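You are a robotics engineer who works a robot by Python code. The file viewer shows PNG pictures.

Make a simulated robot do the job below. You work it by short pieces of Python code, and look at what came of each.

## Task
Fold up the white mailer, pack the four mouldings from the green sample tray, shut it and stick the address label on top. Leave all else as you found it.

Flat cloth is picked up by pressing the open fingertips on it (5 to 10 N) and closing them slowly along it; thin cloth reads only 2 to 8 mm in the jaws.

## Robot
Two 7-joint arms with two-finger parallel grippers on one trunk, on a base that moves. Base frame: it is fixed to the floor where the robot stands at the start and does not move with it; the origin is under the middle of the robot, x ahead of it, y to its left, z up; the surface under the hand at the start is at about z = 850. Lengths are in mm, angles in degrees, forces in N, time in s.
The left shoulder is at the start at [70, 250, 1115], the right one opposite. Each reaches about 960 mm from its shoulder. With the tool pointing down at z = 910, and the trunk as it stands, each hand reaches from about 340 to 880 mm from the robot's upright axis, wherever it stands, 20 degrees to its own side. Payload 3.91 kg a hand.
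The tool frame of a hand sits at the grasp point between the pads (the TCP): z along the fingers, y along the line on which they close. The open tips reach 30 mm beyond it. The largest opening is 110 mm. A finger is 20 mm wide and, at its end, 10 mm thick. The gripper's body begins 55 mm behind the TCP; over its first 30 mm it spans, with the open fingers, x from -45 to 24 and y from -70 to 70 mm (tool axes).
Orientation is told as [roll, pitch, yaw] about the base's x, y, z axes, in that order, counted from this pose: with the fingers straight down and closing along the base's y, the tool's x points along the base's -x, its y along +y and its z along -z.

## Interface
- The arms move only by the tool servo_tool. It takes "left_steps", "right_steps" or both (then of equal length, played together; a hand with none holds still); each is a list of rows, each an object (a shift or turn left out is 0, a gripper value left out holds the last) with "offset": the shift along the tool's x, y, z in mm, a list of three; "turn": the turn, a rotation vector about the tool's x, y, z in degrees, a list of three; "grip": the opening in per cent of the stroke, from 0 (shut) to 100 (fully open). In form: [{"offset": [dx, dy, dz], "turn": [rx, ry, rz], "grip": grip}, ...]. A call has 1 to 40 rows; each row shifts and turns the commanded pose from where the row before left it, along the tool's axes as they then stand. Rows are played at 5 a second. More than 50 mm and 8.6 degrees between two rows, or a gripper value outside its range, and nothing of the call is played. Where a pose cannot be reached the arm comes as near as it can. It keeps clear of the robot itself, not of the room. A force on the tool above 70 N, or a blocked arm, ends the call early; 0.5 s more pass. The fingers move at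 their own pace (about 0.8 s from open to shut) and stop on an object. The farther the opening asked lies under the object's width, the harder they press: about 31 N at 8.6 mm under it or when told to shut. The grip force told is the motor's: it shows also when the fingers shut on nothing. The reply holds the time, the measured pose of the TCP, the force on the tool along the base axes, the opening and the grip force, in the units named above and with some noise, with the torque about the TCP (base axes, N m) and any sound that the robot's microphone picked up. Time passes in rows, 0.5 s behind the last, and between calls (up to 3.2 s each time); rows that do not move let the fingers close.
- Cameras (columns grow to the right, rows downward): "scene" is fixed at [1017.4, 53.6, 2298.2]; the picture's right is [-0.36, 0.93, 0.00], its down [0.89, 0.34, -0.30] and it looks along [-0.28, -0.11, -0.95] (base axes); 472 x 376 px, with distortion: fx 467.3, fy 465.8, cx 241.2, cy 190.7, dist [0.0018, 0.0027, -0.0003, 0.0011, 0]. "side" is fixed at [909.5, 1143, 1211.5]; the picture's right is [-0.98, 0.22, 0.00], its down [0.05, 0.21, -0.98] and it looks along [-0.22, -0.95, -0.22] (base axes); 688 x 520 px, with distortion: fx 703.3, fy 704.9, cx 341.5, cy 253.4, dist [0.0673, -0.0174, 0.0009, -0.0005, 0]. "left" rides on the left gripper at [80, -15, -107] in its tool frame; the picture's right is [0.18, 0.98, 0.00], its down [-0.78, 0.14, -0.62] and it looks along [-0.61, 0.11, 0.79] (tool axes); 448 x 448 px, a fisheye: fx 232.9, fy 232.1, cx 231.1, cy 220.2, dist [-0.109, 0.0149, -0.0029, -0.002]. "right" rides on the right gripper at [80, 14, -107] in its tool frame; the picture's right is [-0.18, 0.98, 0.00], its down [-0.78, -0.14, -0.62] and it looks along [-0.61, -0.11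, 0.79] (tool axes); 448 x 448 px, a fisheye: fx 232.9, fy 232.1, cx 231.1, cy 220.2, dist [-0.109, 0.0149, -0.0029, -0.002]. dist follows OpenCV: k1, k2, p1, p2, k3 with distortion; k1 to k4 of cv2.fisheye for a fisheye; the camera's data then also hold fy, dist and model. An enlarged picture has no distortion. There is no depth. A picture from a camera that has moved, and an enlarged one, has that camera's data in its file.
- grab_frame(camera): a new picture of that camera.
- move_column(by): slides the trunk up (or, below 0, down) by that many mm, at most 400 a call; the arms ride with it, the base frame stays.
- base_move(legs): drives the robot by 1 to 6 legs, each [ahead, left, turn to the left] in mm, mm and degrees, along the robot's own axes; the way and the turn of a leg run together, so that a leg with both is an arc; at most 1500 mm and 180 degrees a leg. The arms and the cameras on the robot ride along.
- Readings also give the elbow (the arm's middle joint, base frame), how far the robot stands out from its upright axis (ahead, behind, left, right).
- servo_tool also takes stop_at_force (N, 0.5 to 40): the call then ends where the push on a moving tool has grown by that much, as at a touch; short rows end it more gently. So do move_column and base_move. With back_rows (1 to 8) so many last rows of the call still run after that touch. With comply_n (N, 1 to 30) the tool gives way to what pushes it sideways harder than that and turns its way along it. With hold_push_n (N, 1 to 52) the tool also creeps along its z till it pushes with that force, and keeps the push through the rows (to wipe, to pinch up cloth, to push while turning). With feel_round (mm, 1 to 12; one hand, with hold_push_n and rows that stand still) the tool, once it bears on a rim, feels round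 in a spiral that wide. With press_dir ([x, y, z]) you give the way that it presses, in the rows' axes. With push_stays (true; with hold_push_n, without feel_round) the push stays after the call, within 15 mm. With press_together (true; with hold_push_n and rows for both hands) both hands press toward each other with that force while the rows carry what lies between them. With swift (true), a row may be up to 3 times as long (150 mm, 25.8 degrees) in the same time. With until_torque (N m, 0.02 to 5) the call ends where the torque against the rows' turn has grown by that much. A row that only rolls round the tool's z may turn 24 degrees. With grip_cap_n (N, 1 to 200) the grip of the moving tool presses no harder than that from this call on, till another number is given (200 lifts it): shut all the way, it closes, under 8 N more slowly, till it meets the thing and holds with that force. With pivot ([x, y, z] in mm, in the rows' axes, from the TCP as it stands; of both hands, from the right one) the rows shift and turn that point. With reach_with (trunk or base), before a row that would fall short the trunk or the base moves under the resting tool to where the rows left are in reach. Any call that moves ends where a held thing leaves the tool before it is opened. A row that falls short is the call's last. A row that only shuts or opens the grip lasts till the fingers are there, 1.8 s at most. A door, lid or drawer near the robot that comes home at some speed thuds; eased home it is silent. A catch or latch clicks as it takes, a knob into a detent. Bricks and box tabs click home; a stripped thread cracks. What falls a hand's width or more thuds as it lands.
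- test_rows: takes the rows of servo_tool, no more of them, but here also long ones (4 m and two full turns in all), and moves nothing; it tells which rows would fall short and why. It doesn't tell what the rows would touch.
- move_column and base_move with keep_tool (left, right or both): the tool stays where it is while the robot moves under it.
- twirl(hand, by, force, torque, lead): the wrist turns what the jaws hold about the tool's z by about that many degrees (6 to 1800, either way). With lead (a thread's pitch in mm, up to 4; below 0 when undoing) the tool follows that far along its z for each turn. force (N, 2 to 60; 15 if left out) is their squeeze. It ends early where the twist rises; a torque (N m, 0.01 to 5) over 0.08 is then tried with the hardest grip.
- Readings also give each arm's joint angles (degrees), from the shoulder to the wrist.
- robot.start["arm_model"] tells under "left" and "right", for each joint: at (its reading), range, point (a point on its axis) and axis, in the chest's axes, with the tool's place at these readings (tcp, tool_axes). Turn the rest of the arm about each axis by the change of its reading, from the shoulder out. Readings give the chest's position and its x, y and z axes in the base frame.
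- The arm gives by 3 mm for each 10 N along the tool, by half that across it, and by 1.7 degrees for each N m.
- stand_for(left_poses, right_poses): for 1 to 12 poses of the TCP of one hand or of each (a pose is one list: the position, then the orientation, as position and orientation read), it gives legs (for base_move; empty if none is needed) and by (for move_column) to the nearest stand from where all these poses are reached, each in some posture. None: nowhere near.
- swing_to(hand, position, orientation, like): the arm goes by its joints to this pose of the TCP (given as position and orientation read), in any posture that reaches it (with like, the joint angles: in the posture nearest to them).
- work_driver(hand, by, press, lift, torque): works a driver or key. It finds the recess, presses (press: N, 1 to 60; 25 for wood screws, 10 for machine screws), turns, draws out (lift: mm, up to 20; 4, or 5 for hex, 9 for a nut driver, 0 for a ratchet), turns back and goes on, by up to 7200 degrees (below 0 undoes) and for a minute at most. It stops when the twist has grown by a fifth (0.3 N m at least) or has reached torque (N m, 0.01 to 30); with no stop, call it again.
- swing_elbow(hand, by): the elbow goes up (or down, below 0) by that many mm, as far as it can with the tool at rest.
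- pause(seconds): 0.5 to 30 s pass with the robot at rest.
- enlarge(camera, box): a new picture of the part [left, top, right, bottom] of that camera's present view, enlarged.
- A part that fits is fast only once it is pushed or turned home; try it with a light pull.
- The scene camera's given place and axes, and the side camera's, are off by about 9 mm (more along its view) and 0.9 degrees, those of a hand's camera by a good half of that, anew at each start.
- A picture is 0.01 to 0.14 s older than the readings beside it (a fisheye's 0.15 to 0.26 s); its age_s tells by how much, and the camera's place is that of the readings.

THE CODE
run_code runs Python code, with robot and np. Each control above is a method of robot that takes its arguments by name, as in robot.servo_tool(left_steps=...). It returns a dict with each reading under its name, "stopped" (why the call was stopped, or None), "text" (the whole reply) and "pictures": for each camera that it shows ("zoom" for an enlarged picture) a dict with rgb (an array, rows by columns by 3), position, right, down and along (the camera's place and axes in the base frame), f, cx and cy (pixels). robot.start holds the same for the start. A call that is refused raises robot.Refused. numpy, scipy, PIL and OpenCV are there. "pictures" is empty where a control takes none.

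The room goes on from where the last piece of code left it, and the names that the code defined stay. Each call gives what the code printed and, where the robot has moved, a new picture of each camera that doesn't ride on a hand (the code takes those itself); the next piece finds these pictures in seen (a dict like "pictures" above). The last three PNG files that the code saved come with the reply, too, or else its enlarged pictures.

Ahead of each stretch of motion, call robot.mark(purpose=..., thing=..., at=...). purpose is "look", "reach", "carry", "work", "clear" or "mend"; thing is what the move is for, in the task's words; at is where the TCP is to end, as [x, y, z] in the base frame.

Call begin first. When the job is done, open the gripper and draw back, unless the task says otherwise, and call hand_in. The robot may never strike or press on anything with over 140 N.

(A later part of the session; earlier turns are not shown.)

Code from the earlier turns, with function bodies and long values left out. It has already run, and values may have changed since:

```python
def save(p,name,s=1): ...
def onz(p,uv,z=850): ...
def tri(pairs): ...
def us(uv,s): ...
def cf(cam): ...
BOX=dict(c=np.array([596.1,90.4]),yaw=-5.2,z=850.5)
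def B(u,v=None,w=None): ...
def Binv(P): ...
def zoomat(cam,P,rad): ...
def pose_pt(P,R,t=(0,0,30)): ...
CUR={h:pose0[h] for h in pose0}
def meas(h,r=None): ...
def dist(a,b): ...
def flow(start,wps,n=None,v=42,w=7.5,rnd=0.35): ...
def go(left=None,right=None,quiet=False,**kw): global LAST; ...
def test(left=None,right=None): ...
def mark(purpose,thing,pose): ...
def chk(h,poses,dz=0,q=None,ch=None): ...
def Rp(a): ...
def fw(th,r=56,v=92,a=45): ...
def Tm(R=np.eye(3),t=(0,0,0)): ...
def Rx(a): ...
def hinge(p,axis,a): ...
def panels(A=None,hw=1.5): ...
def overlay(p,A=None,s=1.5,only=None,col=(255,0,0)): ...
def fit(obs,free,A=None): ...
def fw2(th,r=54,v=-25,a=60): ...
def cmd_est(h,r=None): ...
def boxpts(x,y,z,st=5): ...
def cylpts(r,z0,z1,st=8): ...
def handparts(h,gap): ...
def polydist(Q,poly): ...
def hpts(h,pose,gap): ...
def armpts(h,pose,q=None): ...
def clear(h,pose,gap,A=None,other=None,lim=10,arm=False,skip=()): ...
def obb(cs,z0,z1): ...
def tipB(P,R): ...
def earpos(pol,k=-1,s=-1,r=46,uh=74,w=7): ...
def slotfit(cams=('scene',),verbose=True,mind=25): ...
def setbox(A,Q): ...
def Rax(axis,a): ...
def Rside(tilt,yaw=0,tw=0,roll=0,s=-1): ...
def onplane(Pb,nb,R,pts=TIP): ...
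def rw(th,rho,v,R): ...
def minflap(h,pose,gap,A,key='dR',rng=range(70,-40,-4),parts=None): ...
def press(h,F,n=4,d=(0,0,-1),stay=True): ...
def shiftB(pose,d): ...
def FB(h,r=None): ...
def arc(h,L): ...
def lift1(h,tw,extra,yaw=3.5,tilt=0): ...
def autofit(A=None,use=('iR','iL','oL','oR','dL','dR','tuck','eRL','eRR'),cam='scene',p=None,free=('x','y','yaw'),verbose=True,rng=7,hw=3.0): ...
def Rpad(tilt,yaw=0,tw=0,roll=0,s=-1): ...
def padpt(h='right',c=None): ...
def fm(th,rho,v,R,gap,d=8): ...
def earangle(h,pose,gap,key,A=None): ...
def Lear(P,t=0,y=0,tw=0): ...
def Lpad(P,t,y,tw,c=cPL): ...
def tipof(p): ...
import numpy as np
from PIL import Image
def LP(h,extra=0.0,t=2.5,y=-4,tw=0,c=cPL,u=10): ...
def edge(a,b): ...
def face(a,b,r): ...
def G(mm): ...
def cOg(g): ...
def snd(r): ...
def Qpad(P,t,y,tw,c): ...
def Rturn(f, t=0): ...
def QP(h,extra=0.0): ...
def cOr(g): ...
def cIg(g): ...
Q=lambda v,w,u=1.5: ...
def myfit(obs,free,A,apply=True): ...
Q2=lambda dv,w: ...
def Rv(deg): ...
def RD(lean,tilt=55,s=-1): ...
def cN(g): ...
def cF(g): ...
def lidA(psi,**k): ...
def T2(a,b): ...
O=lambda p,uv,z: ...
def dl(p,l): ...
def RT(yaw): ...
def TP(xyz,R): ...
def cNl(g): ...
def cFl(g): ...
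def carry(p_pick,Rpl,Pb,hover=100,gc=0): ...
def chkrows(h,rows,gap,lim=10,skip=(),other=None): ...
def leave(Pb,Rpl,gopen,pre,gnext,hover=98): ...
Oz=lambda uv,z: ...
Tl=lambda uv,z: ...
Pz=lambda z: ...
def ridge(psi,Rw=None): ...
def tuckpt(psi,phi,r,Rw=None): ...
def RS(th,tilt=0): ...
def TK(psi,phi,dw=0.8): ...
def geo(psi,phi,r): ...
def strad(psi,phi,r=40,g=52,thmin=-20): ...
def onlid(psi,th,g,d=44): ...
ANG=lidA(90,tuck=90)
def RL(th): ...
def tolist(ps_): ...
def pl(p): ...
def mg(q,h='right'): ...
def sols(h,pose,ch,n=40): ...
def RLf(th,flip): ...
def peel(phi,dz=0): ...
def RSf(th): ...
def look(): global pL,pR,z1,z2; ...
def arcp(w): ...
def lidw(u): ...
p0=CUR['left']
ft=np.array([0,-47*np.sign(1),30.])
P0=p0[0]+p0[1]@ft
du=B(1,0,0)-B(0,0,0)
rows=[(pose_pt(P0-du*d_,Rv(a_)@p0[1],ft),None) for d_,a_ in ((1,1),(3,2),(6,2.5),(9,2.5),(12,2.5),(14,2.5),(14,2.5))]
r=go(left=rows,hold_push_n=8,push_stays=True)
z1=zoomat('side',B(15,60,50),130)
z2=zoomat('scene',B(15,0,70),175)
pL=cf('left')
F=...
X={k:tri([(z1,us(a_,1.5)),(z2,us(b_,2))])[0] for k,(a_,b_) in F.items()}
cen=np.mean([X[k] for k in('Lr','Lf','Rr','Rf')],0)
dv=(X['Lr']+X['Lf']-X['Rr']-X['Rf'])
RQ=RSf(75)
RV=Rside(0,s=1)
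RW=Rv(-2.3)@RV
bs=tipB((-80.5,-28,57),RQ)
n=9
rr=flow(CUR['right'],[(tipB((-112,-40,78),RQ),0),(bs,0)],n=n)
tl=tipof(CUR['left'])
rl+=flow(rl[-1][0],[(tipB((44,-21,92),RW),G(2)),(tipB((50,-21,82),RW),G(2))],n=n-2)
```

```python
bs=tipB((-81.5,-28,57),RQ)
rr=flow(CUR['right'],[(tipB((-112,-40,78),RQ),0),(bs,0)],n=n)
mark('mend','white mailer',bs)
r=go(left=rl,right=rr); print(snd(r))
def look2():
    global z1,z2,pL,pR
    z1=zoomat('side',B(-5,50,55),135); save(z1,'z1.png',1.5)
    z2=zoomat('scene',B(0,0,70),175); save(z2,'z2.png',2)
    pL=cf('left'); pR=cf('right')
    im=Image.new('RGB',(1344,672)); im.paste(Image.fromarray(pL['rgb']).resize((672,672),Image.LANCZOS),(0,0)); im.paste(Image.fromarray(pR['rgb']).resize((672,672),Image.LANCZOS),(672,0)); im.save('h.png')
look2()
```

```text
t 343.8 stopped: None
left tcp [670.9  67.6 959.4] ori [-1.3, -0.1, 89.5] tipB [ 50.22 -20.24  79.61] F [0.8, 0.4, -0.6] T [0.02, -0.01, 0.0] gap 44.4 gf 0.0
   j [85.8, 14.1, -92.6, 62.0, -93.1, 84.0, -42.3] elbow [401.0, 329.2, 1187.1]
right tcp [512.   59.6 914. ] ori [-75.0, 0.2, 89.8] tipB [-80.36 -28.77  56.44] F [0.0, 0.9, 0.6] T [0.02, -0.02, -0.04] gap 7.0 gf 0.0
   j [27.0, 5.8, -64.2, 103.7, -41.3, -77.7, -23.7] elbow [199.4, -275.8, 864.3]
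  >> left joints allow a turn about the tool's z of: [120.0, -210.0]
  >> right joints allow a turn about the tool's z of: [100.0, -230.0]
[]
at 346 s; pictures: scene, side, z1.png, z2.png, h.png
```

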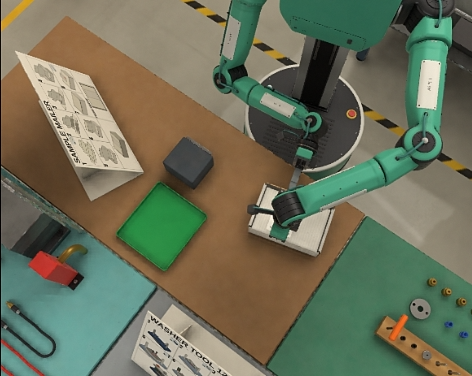

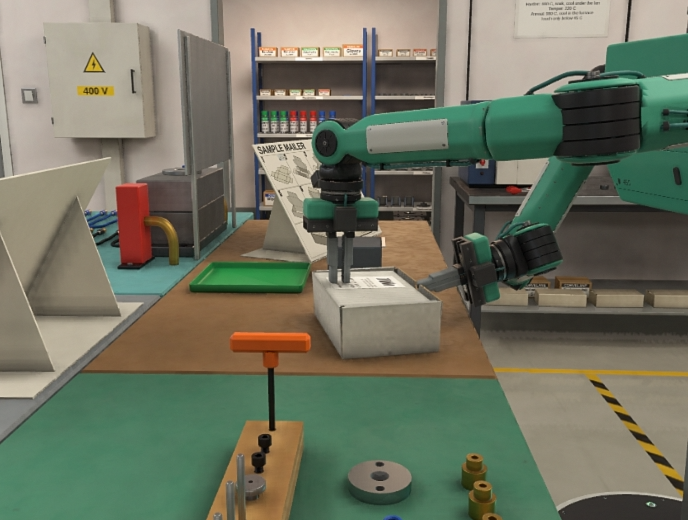

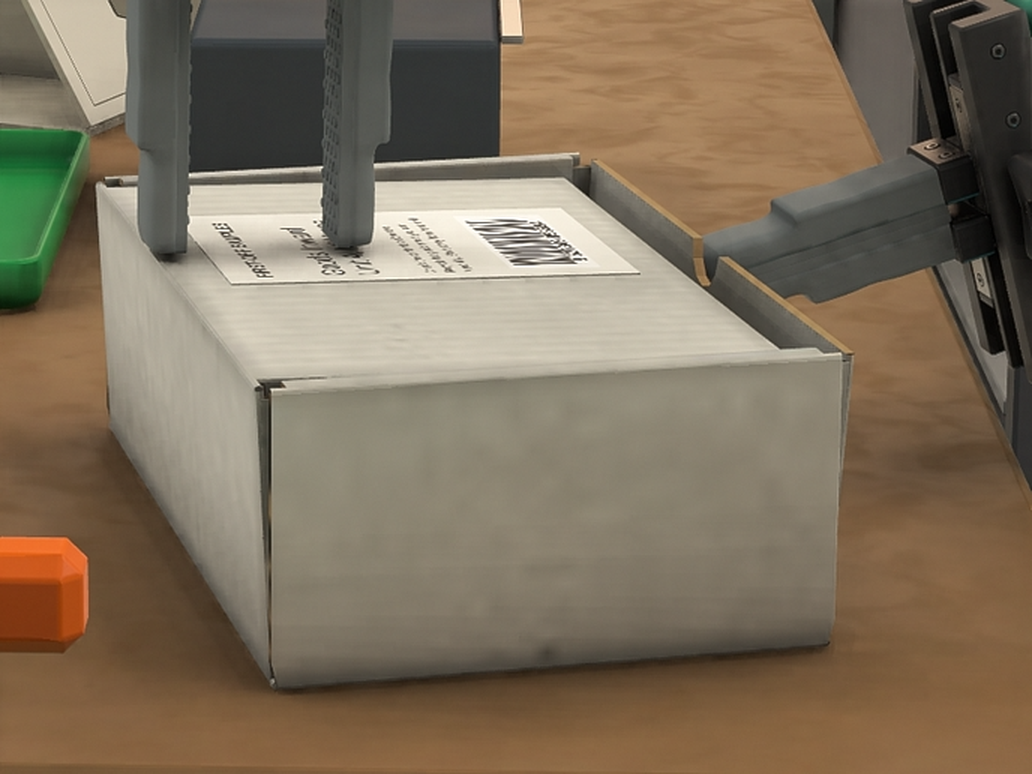

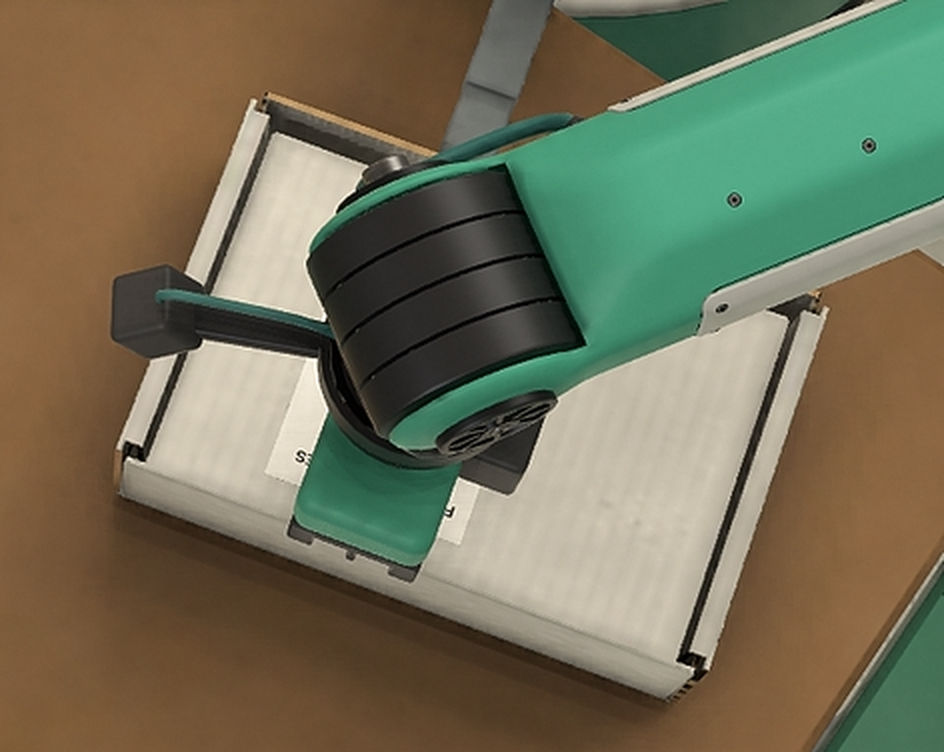

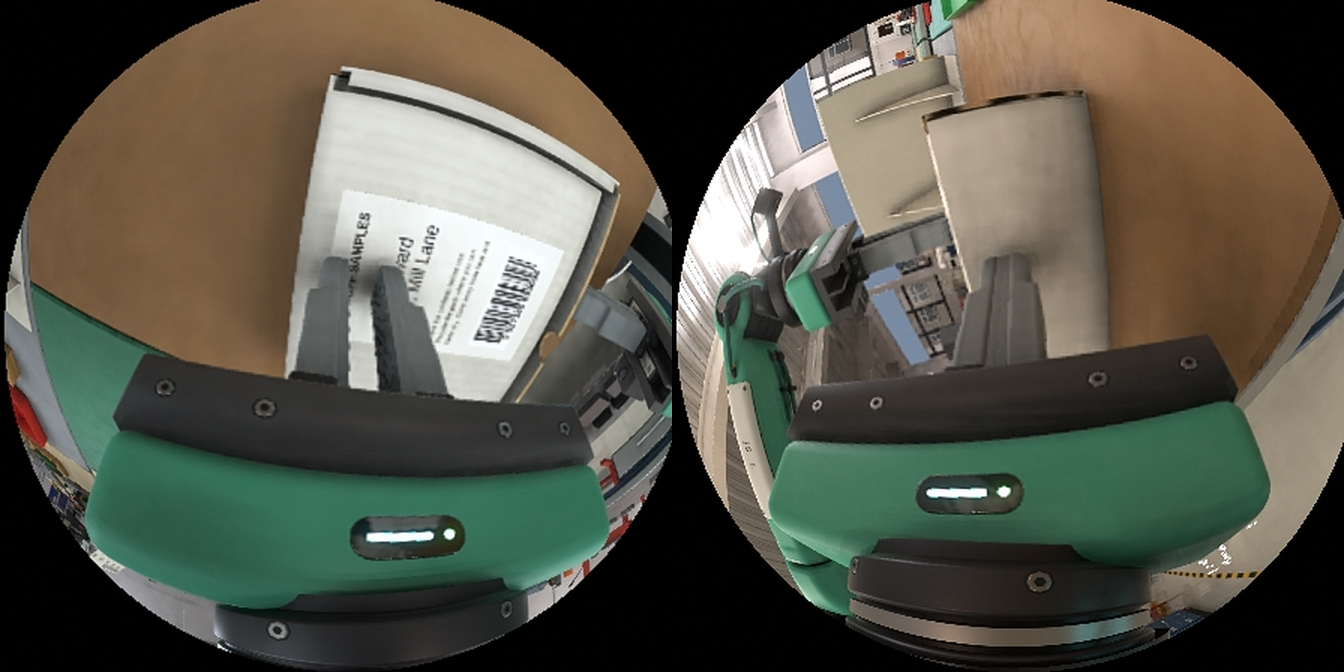

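```python
r=robot.grab_frame(camera='side'); print({k:r.get(k) for k in ('time','left_finger_gap','right_finger_gap','left_position','left_contact_force','right_contact_force')})
if r.get('left_finger_gap',0)>3: 
    r=robot.pause(seconds=1.0); LAST=r; print(r['left_finger_gap'])
CUR['left']=meas('left',r if 'left_position' in r else None); t0=tipof(CUR['left']); print(np.round(t0,1))
def wl(u): return t0[2]-0.5+(u-t0[0])*0.04
us_=[50,50,50,50,50,48,44,39,33,26,18,10,2,-6,-14,-22,-30,-36,-41,-43,-43,-43]
rows=[(tipB((u_,-22,wl(u_)),RW),None) for u_ in us_]
mark('work','address label',rows[-1][0])
r=go(left=rows,hold_push_n=11,push_stays=True); CUR['left']=cmd_est('left'); print(snd(r)); print('right F',FB('right'))
look2()
```

```text
{'time': None, 'left_finger_gap': None, 'right_finger_gap': None, 'left_position': None, 'left_contact_force': None, 'right_contact_force': None}
[ 50.2 -20.2  79.6]
t 350.3 stopped: None
left tcp [578.5  64.7 955.4] ori [-2.8, 0.2, 90.0] tipB [-41.39 -23.54  75.64] F [8.2, -0.6, 11.0] T [0.14, -0.23, -0.05] gap 0.2 gf 23.7
   j [85.5, 22.9, -93.6, 86.1, -96.5, 82.8, -26.1] elbow [386.5, 386.7, 1185.4]
  >> left joints allow a turn about the tool's z of: [140.0, -200.0]
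[]
right F [-5.02 -0.75  0.2 ]
at 350 s; pictures: scene, side, z1.png, z2.png, h.png
```

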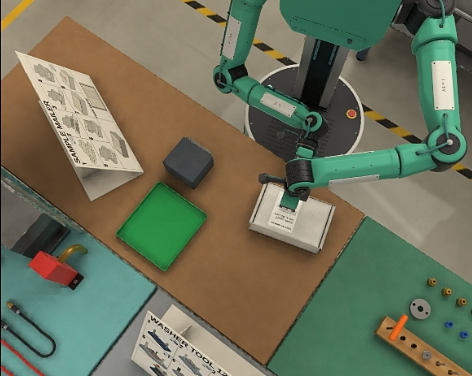

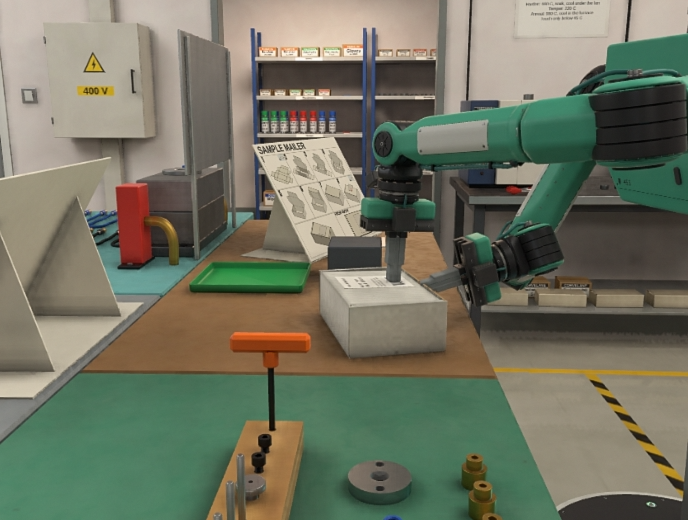

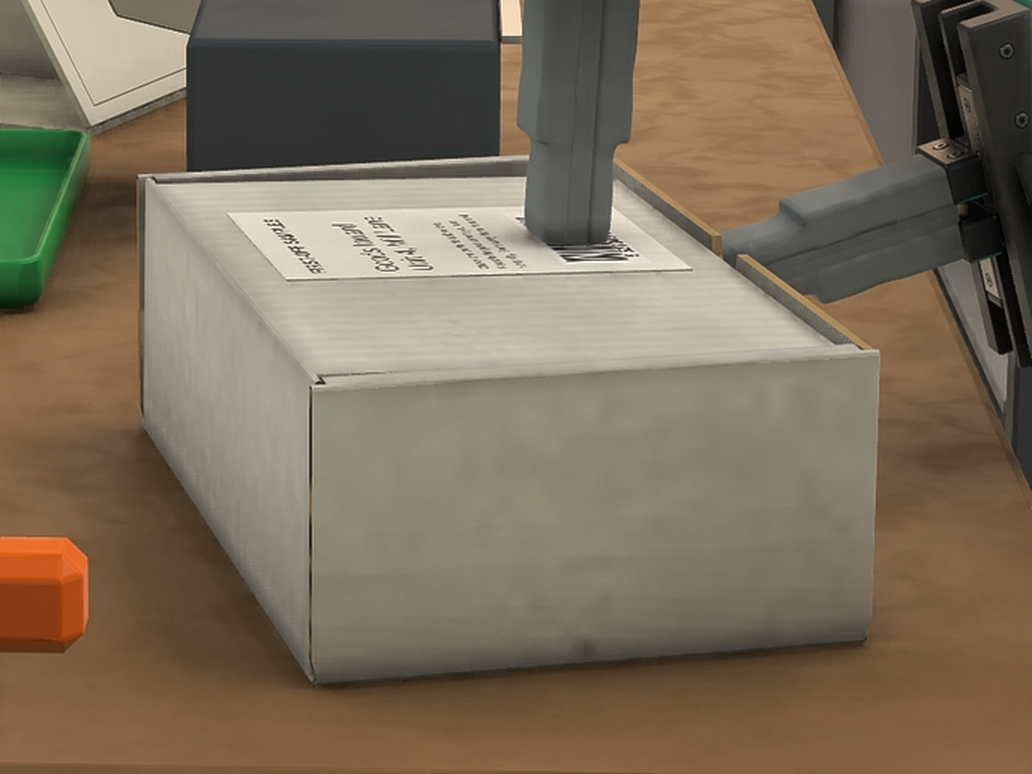

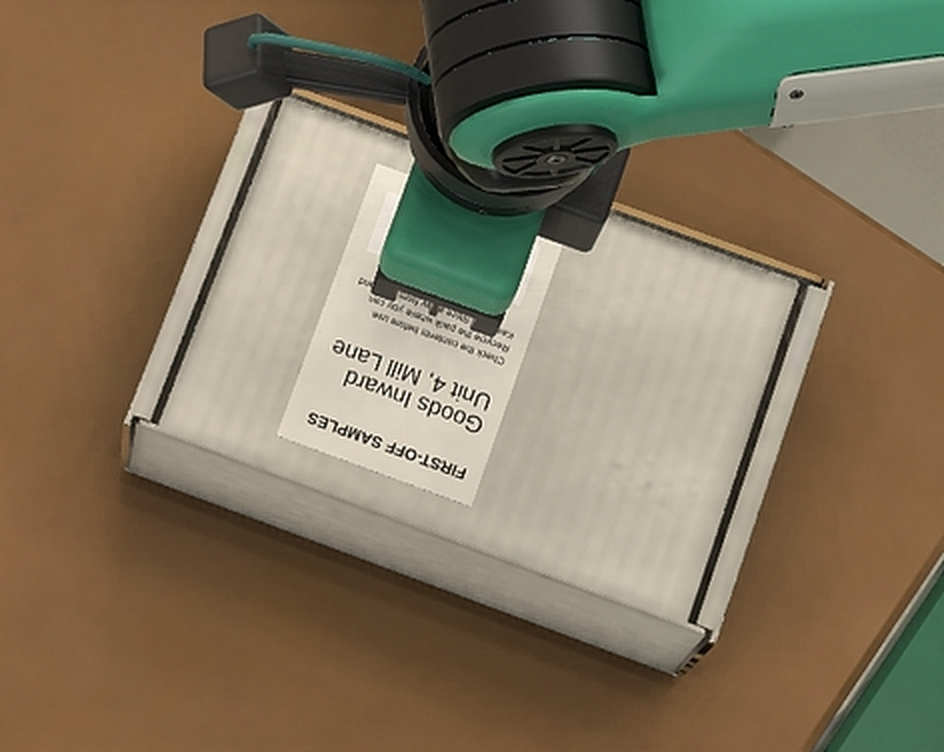

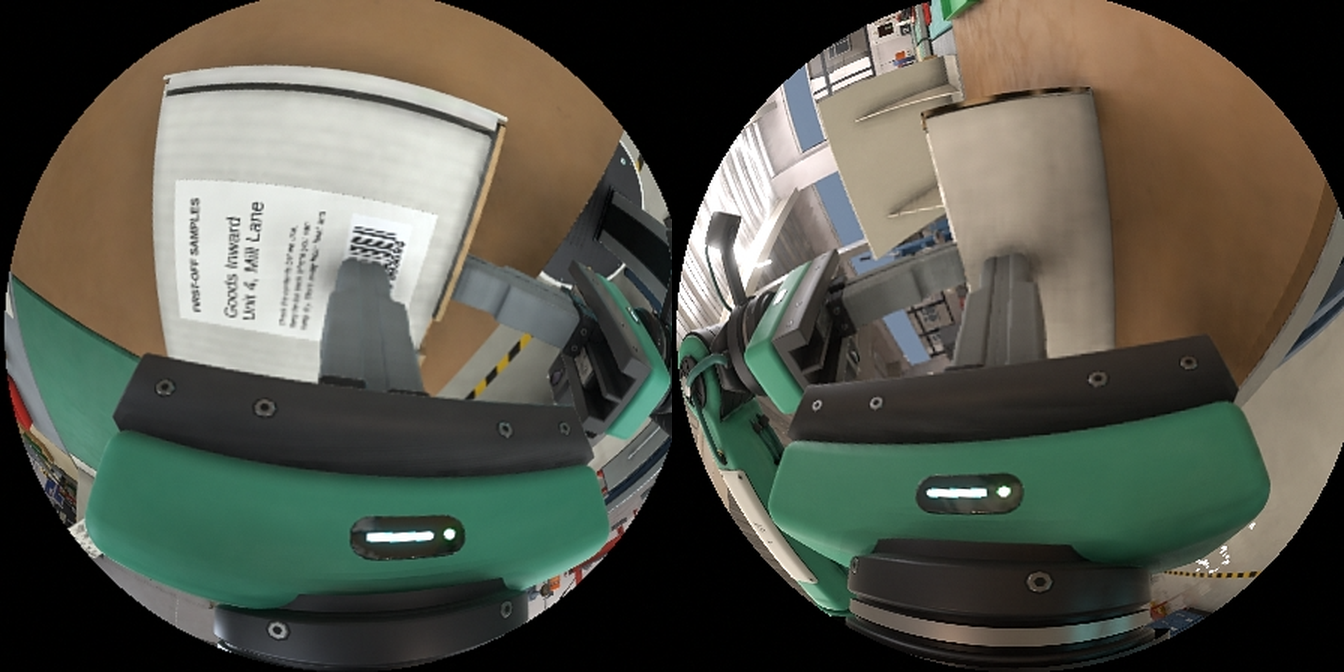

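```python
fL=Binv(tri([(z1,us((287,280),1.5)),(z2,us((472,506),2))])[0]); fR=Binv(tri([(z1,us((226,213),1.5)),(z2,us((277,436),2))])[0])
nR=Binv(onz(z2,us((376,164),2),849.8+74.6)); print(np.round(fL,1),np.round(fR,1),np.round(nR,1))
uf=(fL[0]+fR[0])/2; vc=(fL[1]+fR[1])/2
tm=tipof(meas('left')); tc=tipof(CUR['left']); print(np.round(tm,1),np.round(tc,1))
def wl(u): return 75.7+(u+41.4)*0.036
def stroke(v_):
    tc=tipof(CUR['left']); u0=uf-11; u1=uf-102
    hop=[(tipB(tc+[1.5,0,7],RW),None)]
    hop+=flow(hop[-1][0],[(tipB((tc[0]+15,tc[1]+(v_-tc[1])*0.2,90),RW),None),(tipB((u0-10,v_,91),RW),None),(tipB((u0,v_,wl(u0)+1.5),RW),None)],n=6)
    rows=[(tipB((u_,v_,wl(u_)+1.0),RW),None) for u_ in np.r_[[u0]*4,u0-3,np.linspace(u0-10,u1+10,8),u1+3,u1,u1]]
    mark('work','address label',rows[-1][0])
    r=go(left=hop)
    if r['stopped']: return r
    r=go(left=rows,hold_push_n=8,push_stays=True); CUR['left']=cmd_est('left'); print(snd(r),'right F',FB('right')); return r
r=stroke(vc+25)
look2()
```

```text
[48.8 15.1 78.7] [ 49.3 -60.5  78.7] [-63.8 -61.2  74.6]
[-41.4 -23.5  75.6] [-42.5 -23.5  72.4]
t 352.1 stopped: None
left tcp [657.2  90.6 956.3] ori [-1.7, 0.2, 89.9] tipB [36.66  2.57 76.51] F [-1.6, 0.7, 3.9] T [0.06, 0.03, 0.06] gap 0.2 gf 23.9
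   j [85.5, 18.6, -92.4, 67.9, -93.9, 83.6, -40.3] elbow [391.4, 359.3, 1184.9]
  >> left joints allow a turn about the tool's z of: [130.0, -210.0]
t 355.5 stopped: None
left tcp [570.   91.9 954.3] ori [-1.9, -0.1, 90.1] tipB [-50.44   3.8   74.52] F [5.5, 1.0, 8.0] T [-0.02, -0.16, 0.03] gap 0.2 gf 24.3
   j [85.2, 26.5, -93.3, 89.4, -96.3, 83.6, -26.5] elbow [375.7, 410.1, 1185.0]
  >> left joints allow a turn about the tool's z of: [140.0, -200.0]
[] right F [-3.3  -0.31 -0.2 ]
at 355 s; pictures: scene, side, z1.png, z2.png, h.png
```

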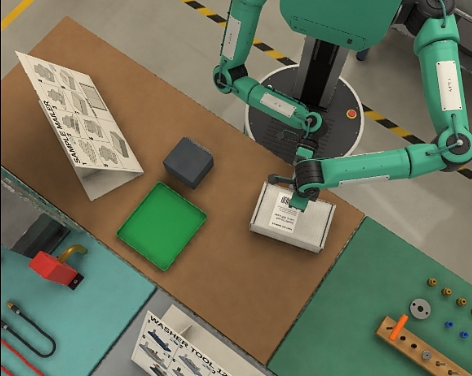

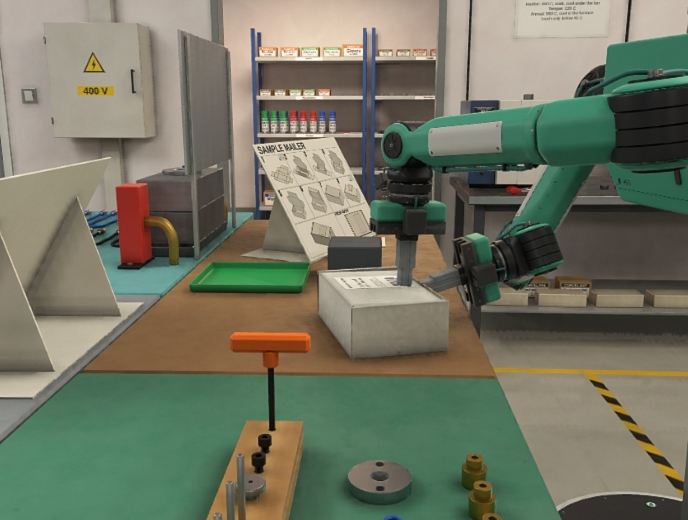

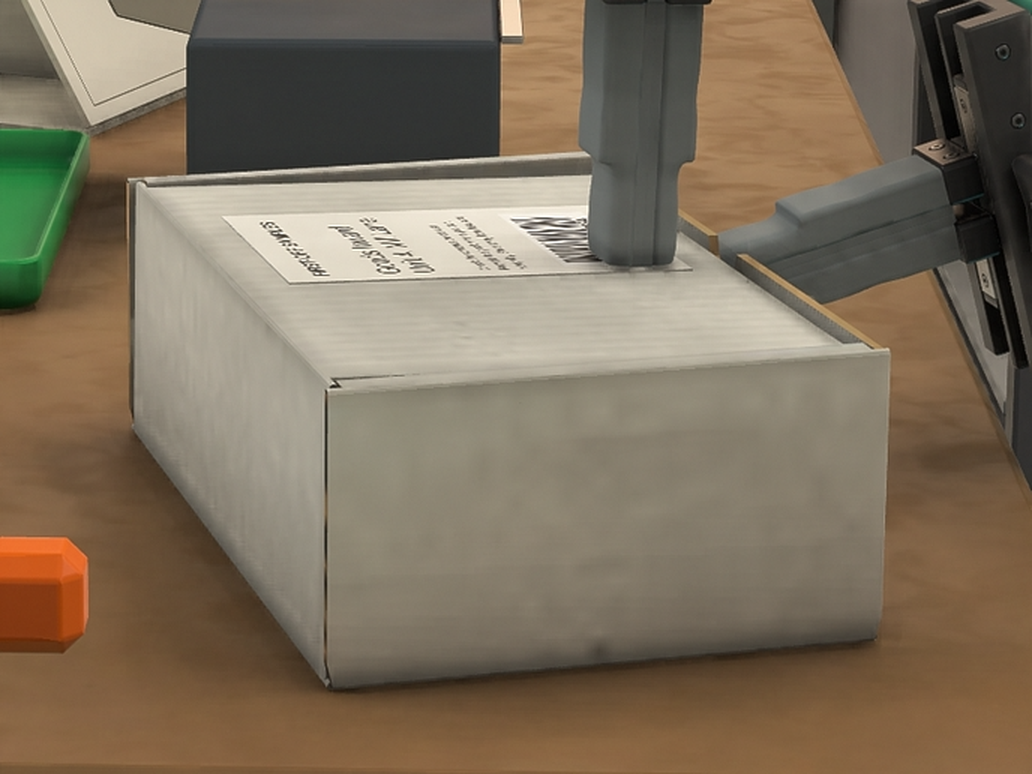

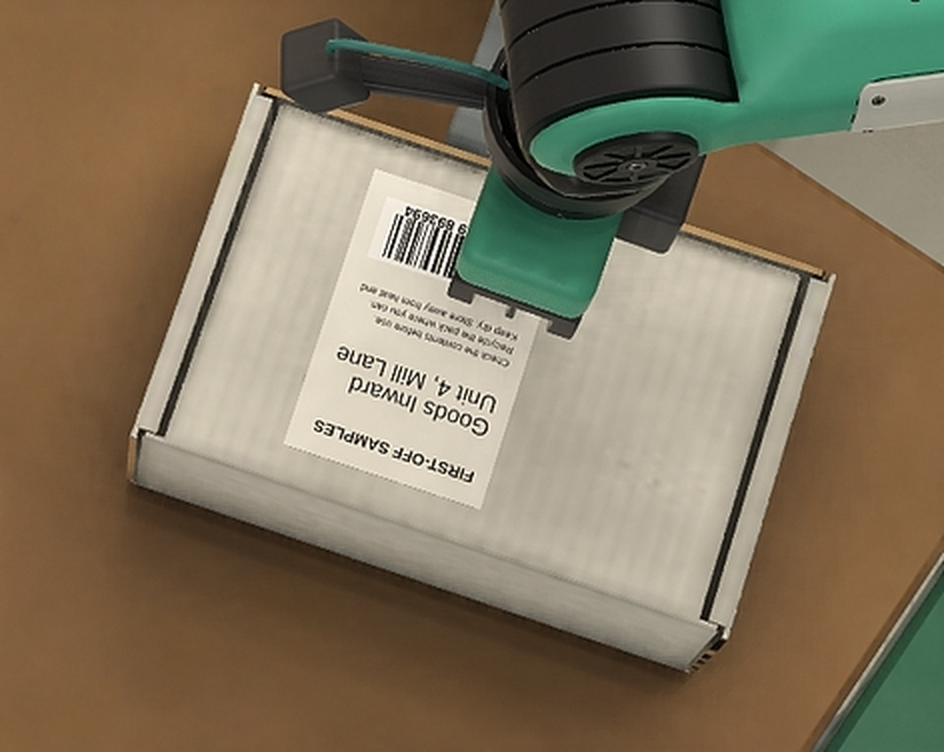

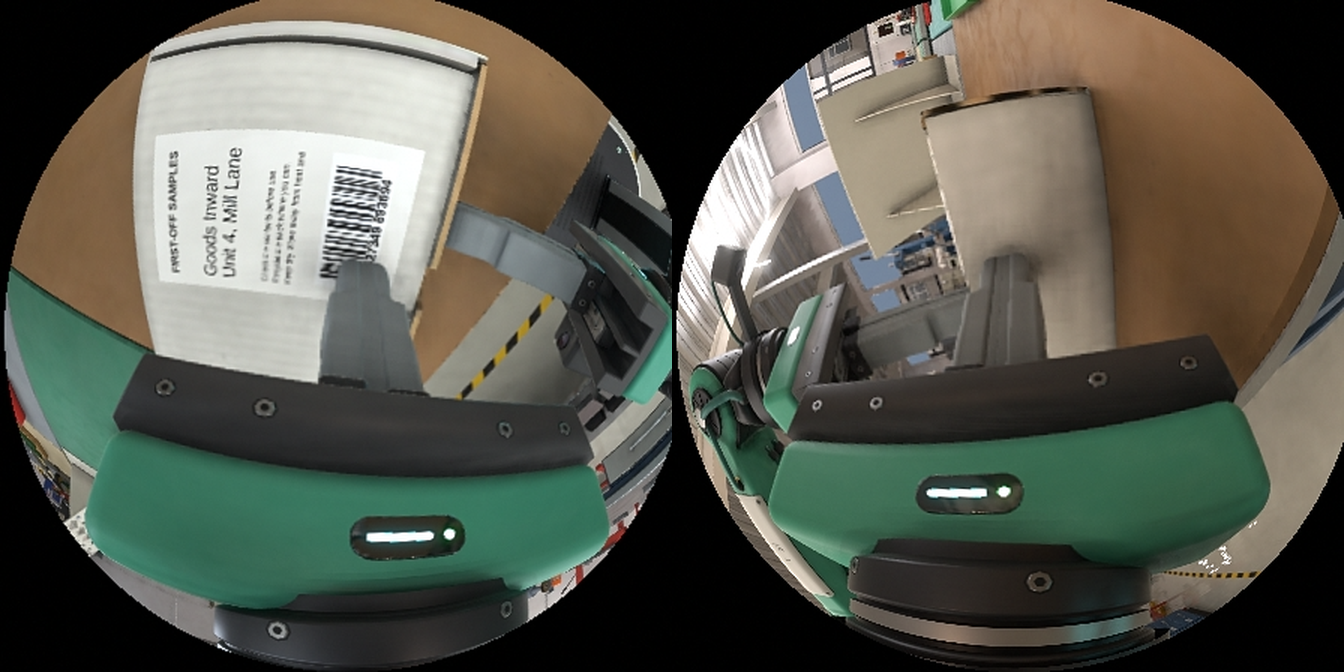

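```python
def wl(u): return 77.7+(u+41.4)*0.036
r=stroke(vc-23.5)
look2()
```

```text
t 357.3 stopped: None
left tcp [654.1  41.3 960.3] ori [-1.9, -0.1, 89.6] tipB [ 33.8  -46.58  80.52] F [0.4, 0.1, -0.1] T [-0.01, -0.04, 0.04] gap 0.2 gf 23.9
   j [85.5, 12.9, -92.0, 65.0, -94.5, 84.2, -38.0] elbow [400.7, 319.4, 1185.7]
  >> left joints allow a turn about the tool's z of: [130.0, -210.0]
t 360.7 stopped: None
left tcp [566.4  41.6 954.2] ori [-2.5, -0.1, 89.6] tipB [-53.58 -46.52  74.43] F [4.8, 1.0, 8.5] T [-0.01, -0.17, 0.02] gap 0.2 gf 23.8
   j [84.9, 20.5, -93.0, 86.7, -97.0, 83.9, -23.6] elbow [390.1, 370.4, 1182.2]
  >> left joints allow a turn about the tool's z of: [140.0, -200.0]
[] right F [-4.9   0.29  0.7 ]
at 361 s; pictures: scene, side, z1.png, z2.png, h.png
```

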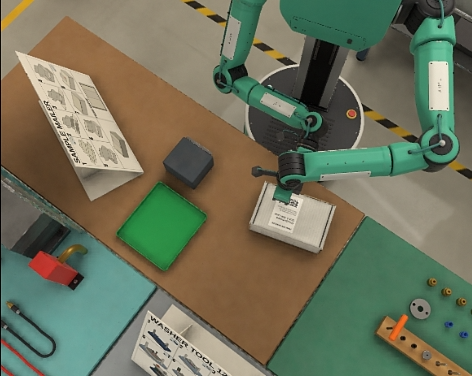

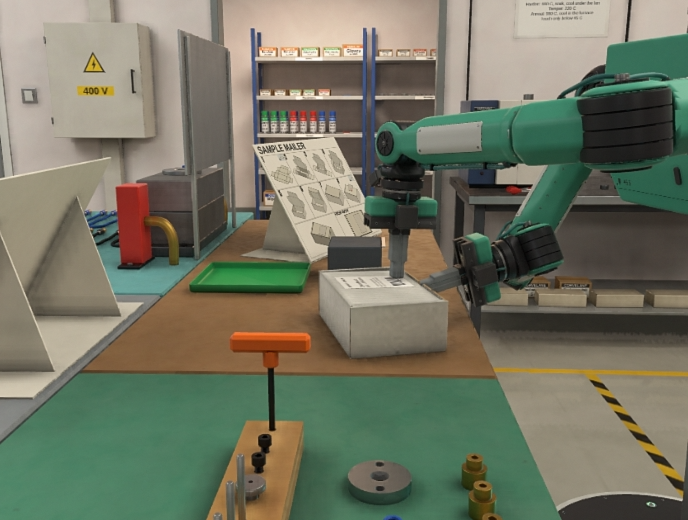

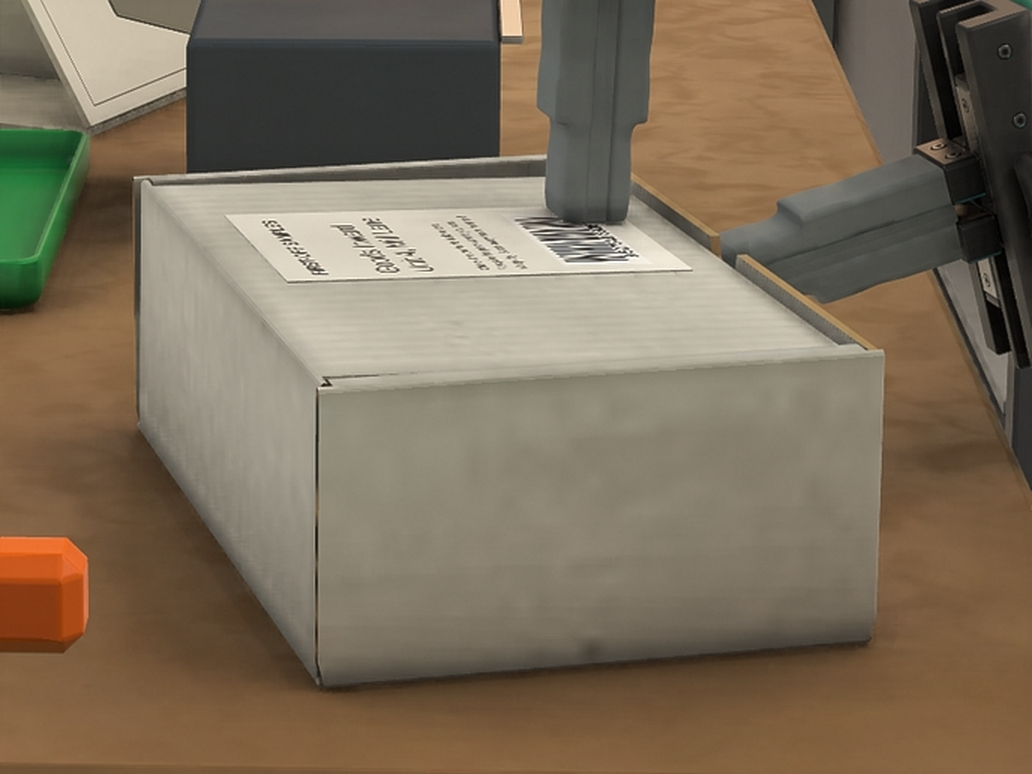

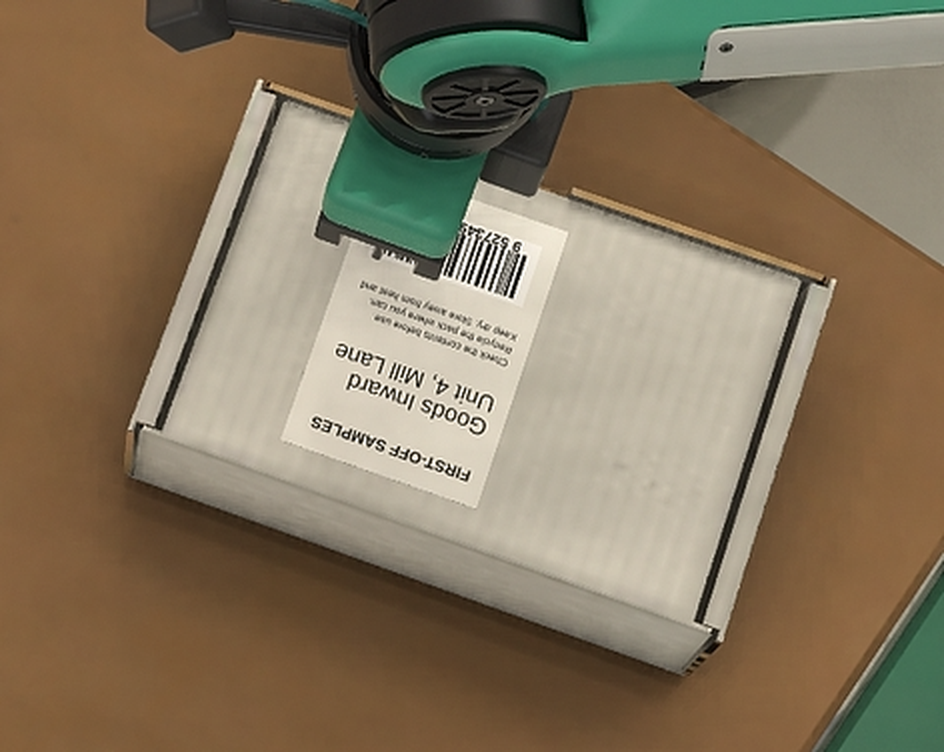

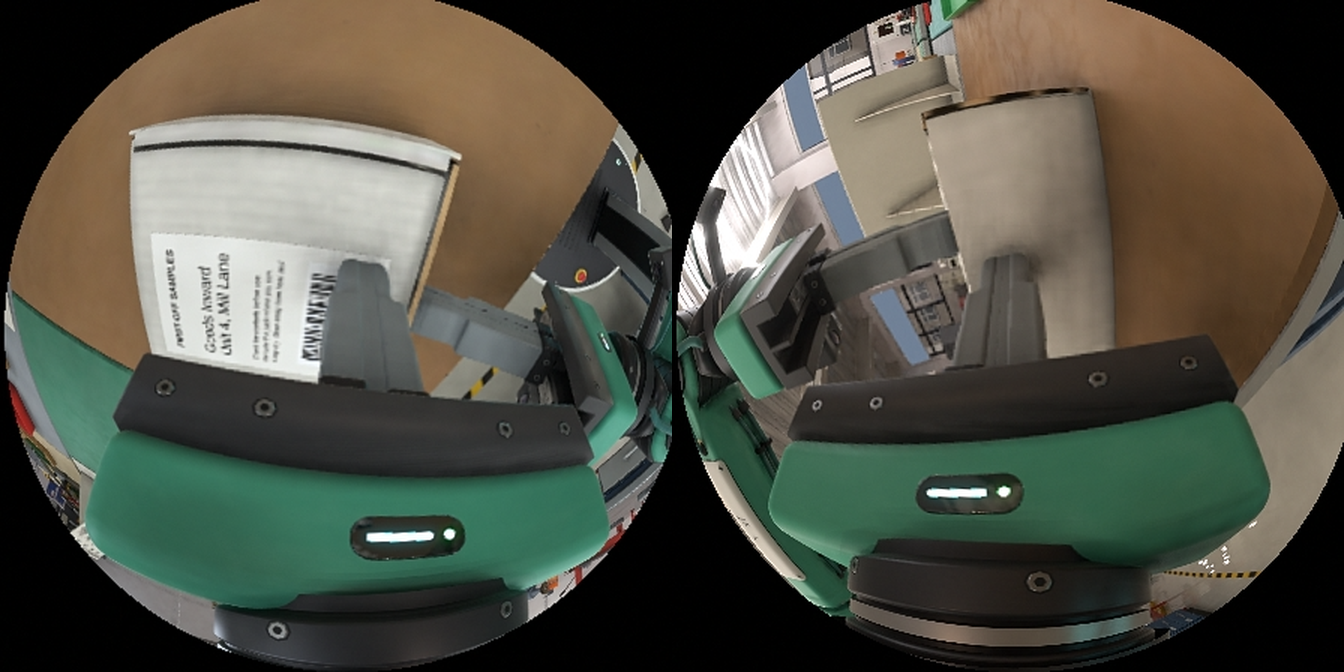

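```python
tl=tipof(CUR['left']); tr_=tipof(CUR['right']); print(np.round(tl),np.round(tr_))
endL=tipB((-110,215,225),RV); endR=tipB((-195,-130,140),RQ)
n=9
rl=[(tipB(tl+[1,0,8],RW),None)]; rl+=flow(rl[-1][0],[(tipB(tl+[0,25,70],RV),G(30)),(endL,100)],n=n)
rr=[(CUR['right'],None)]; rr+=flow(CUR['right'],[(tipB(tr_+[-45,-10,8],RQ),G(6)),(endR,100)],n=n)
t=test(left=rl,right=rr)
bad=[]
for (a_,ga),(b_,gb) in list(zip(rl,rr))[2:]:
    c1=clear('left',a_,(ga or 0)*1.1,ANG,other=(b_,(gb or 0)*1.1),lim=8); c2=clear('right',b_,(gb or 0)*1.1,ANG,lim=5)
    if c1 or c2: print(np.round(tipof(a_)),np.round(tipof(b_)),c1,'|',c2)
    if 'OTHER' in c1 or 'table' in c2 or 'disp' in c2: bad.append(1)
if 'every row' in t['text'] and not bad:
    mark('clear','white mailer',endL)
    r=go(left=rl,right=rr); print(snd(r))
    look2()
```

```text
[-54. -47.  72.] [-82. -28.  57.]
every row is in reach
t 363.7 stopped: None
left tcp [ 513.3  306.2 1104. ] ori [0.6, -0.1, 89.6] tipB [-109.03  217.94  224.2 ] F [0.7, -0.2, -0.1] T [0.01, 0.01, 0.02] gap 110.3 gf 0.1
   j [96.4, 54.8, -86.0, 102.7, -84.0, 98.6, -42.0] elbow [256.1, 563.3, 1242.3]
right tcp [397.  -42.1 997.6] ori [-75.2, -0.1, 89.7] tipB [-195.06 -130.79  140.14] F [-1.0, -0.2, -0.4] T [-0.01, 0.0, 0.01] gap 110.2 gf 0.1
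   j [20.3, 17.4, -63.8, 135.1, -41.4, -91.5, -35.1] elbow [149.4, -353.6, 852.0]
  >> left joints allow a turn about the tool's z of: [130.0, -210.0]
  >> right joints allow a turn about the tool's z of: [140.0, -180.0]
[]
at 364 s; pictures: scene, side, z1.png, z2.png, h.png
```

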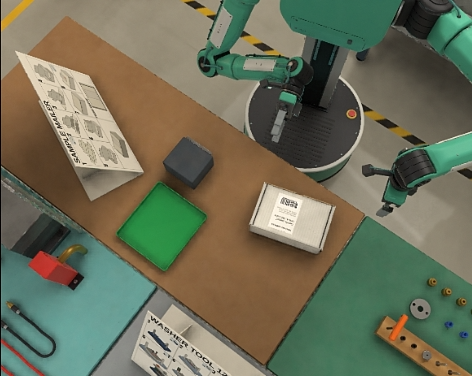

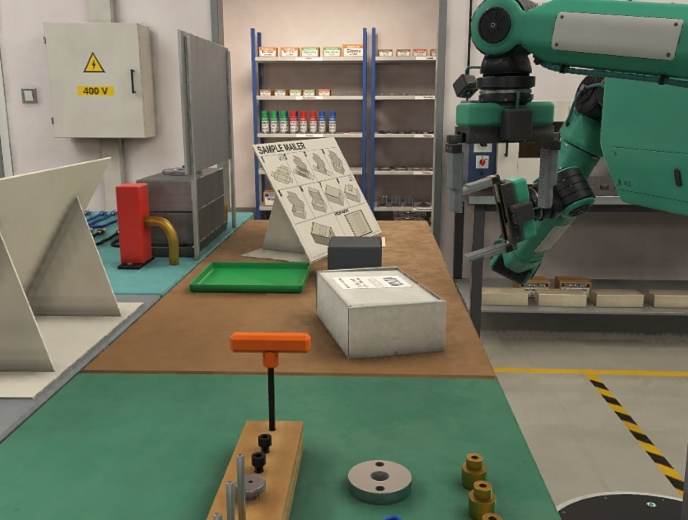

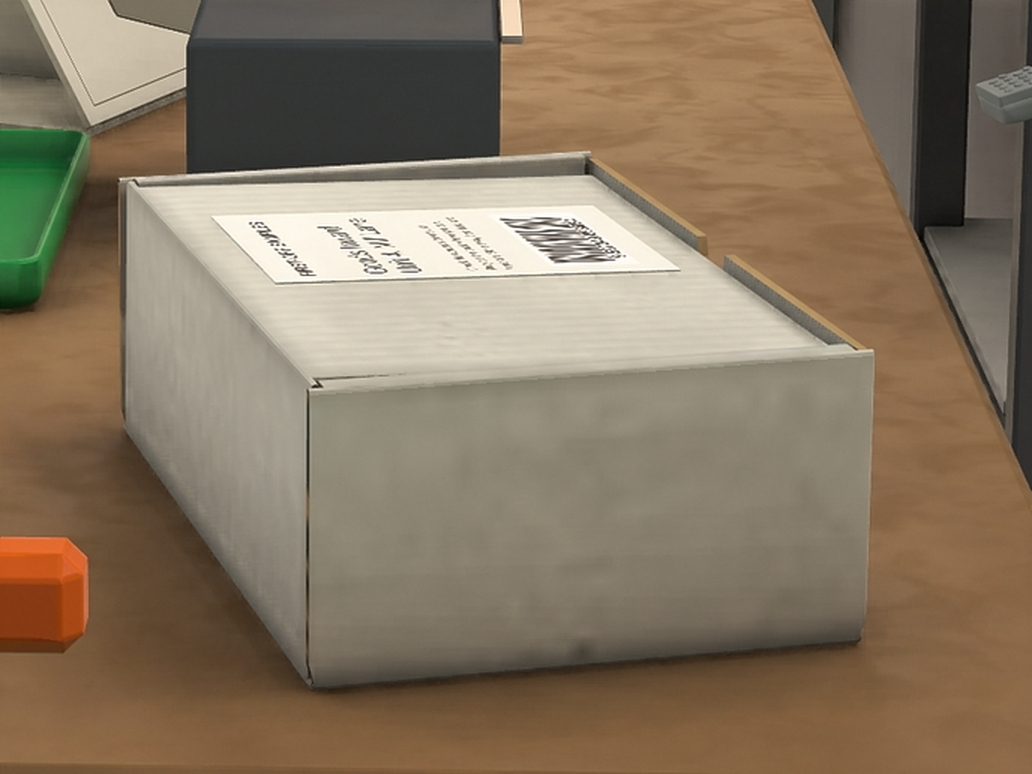

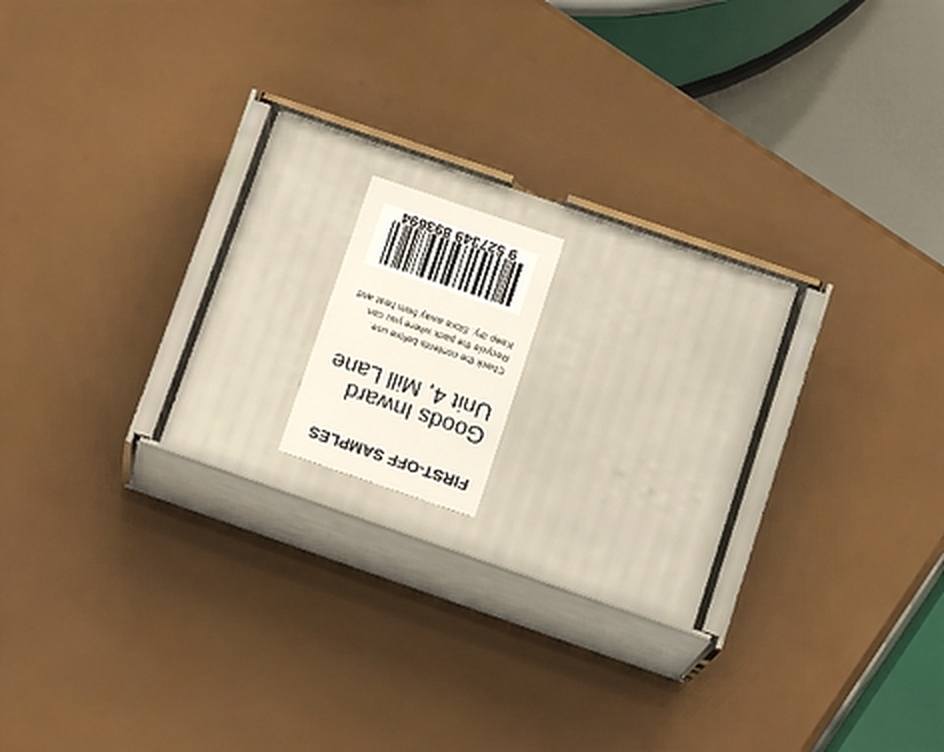

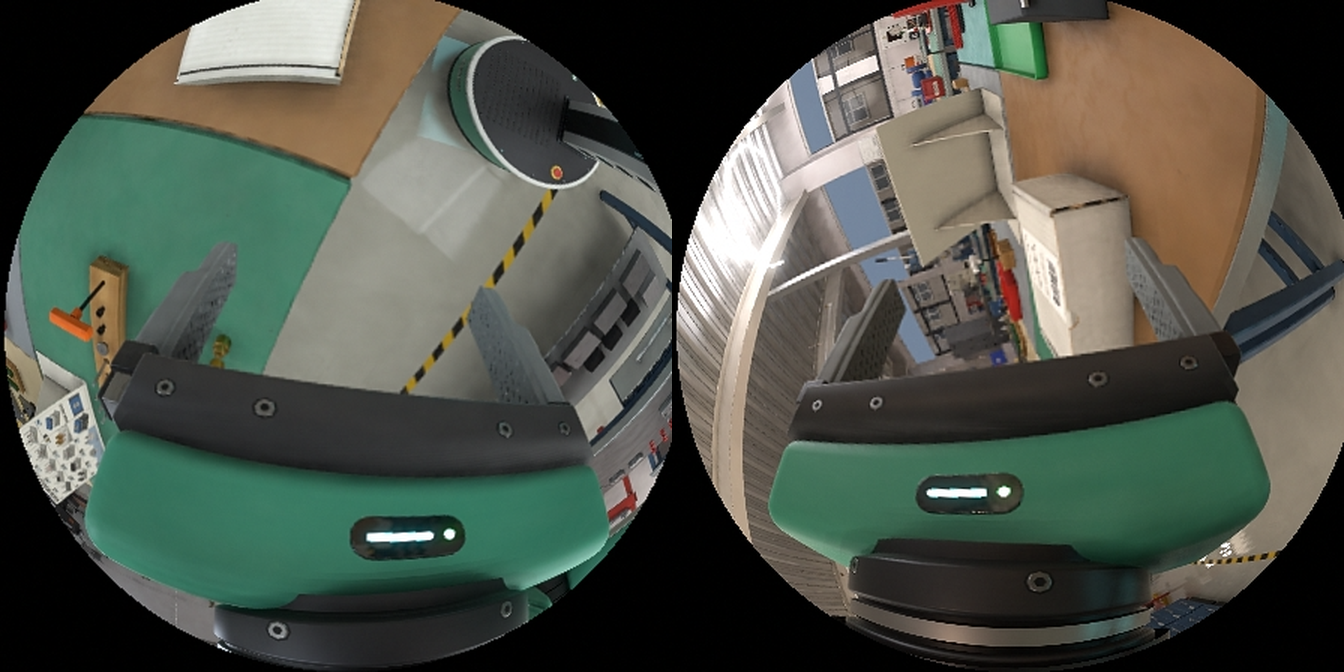

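```python
a=robot.start['pictures']['scene']['rgb']; b=robot.grab_frame(camera='scene')['pictures']['scene']['rgb']
im=Image.new('RGB',(1416,564)); im.paste(Image.fromarray(a).resize((708,564),Image.LANCZOS),(0,0)); im.paste(Image.fromarray(b).resize((708,564),Image.LANCZOS),(708,0)); im.save('cmp.png')
a=robot.start['pictures']['side']['rgb']; b=robot.grab_frame(camera='side')['pictures']['side']['rgb']
im=Image.new('RGB',(1376,520)); im.paste(Image.fromarray(a),(0,0)); im.paste(Image.fromarray(b),(688,0)); im.save('cmp2.png')
z1=zoomat('side',B(-5,0,70),105); save(z1,'z1.png',1.5)
```

```text
at 364 s; pictures: cmp.png, cmp2.png, z1.png
```

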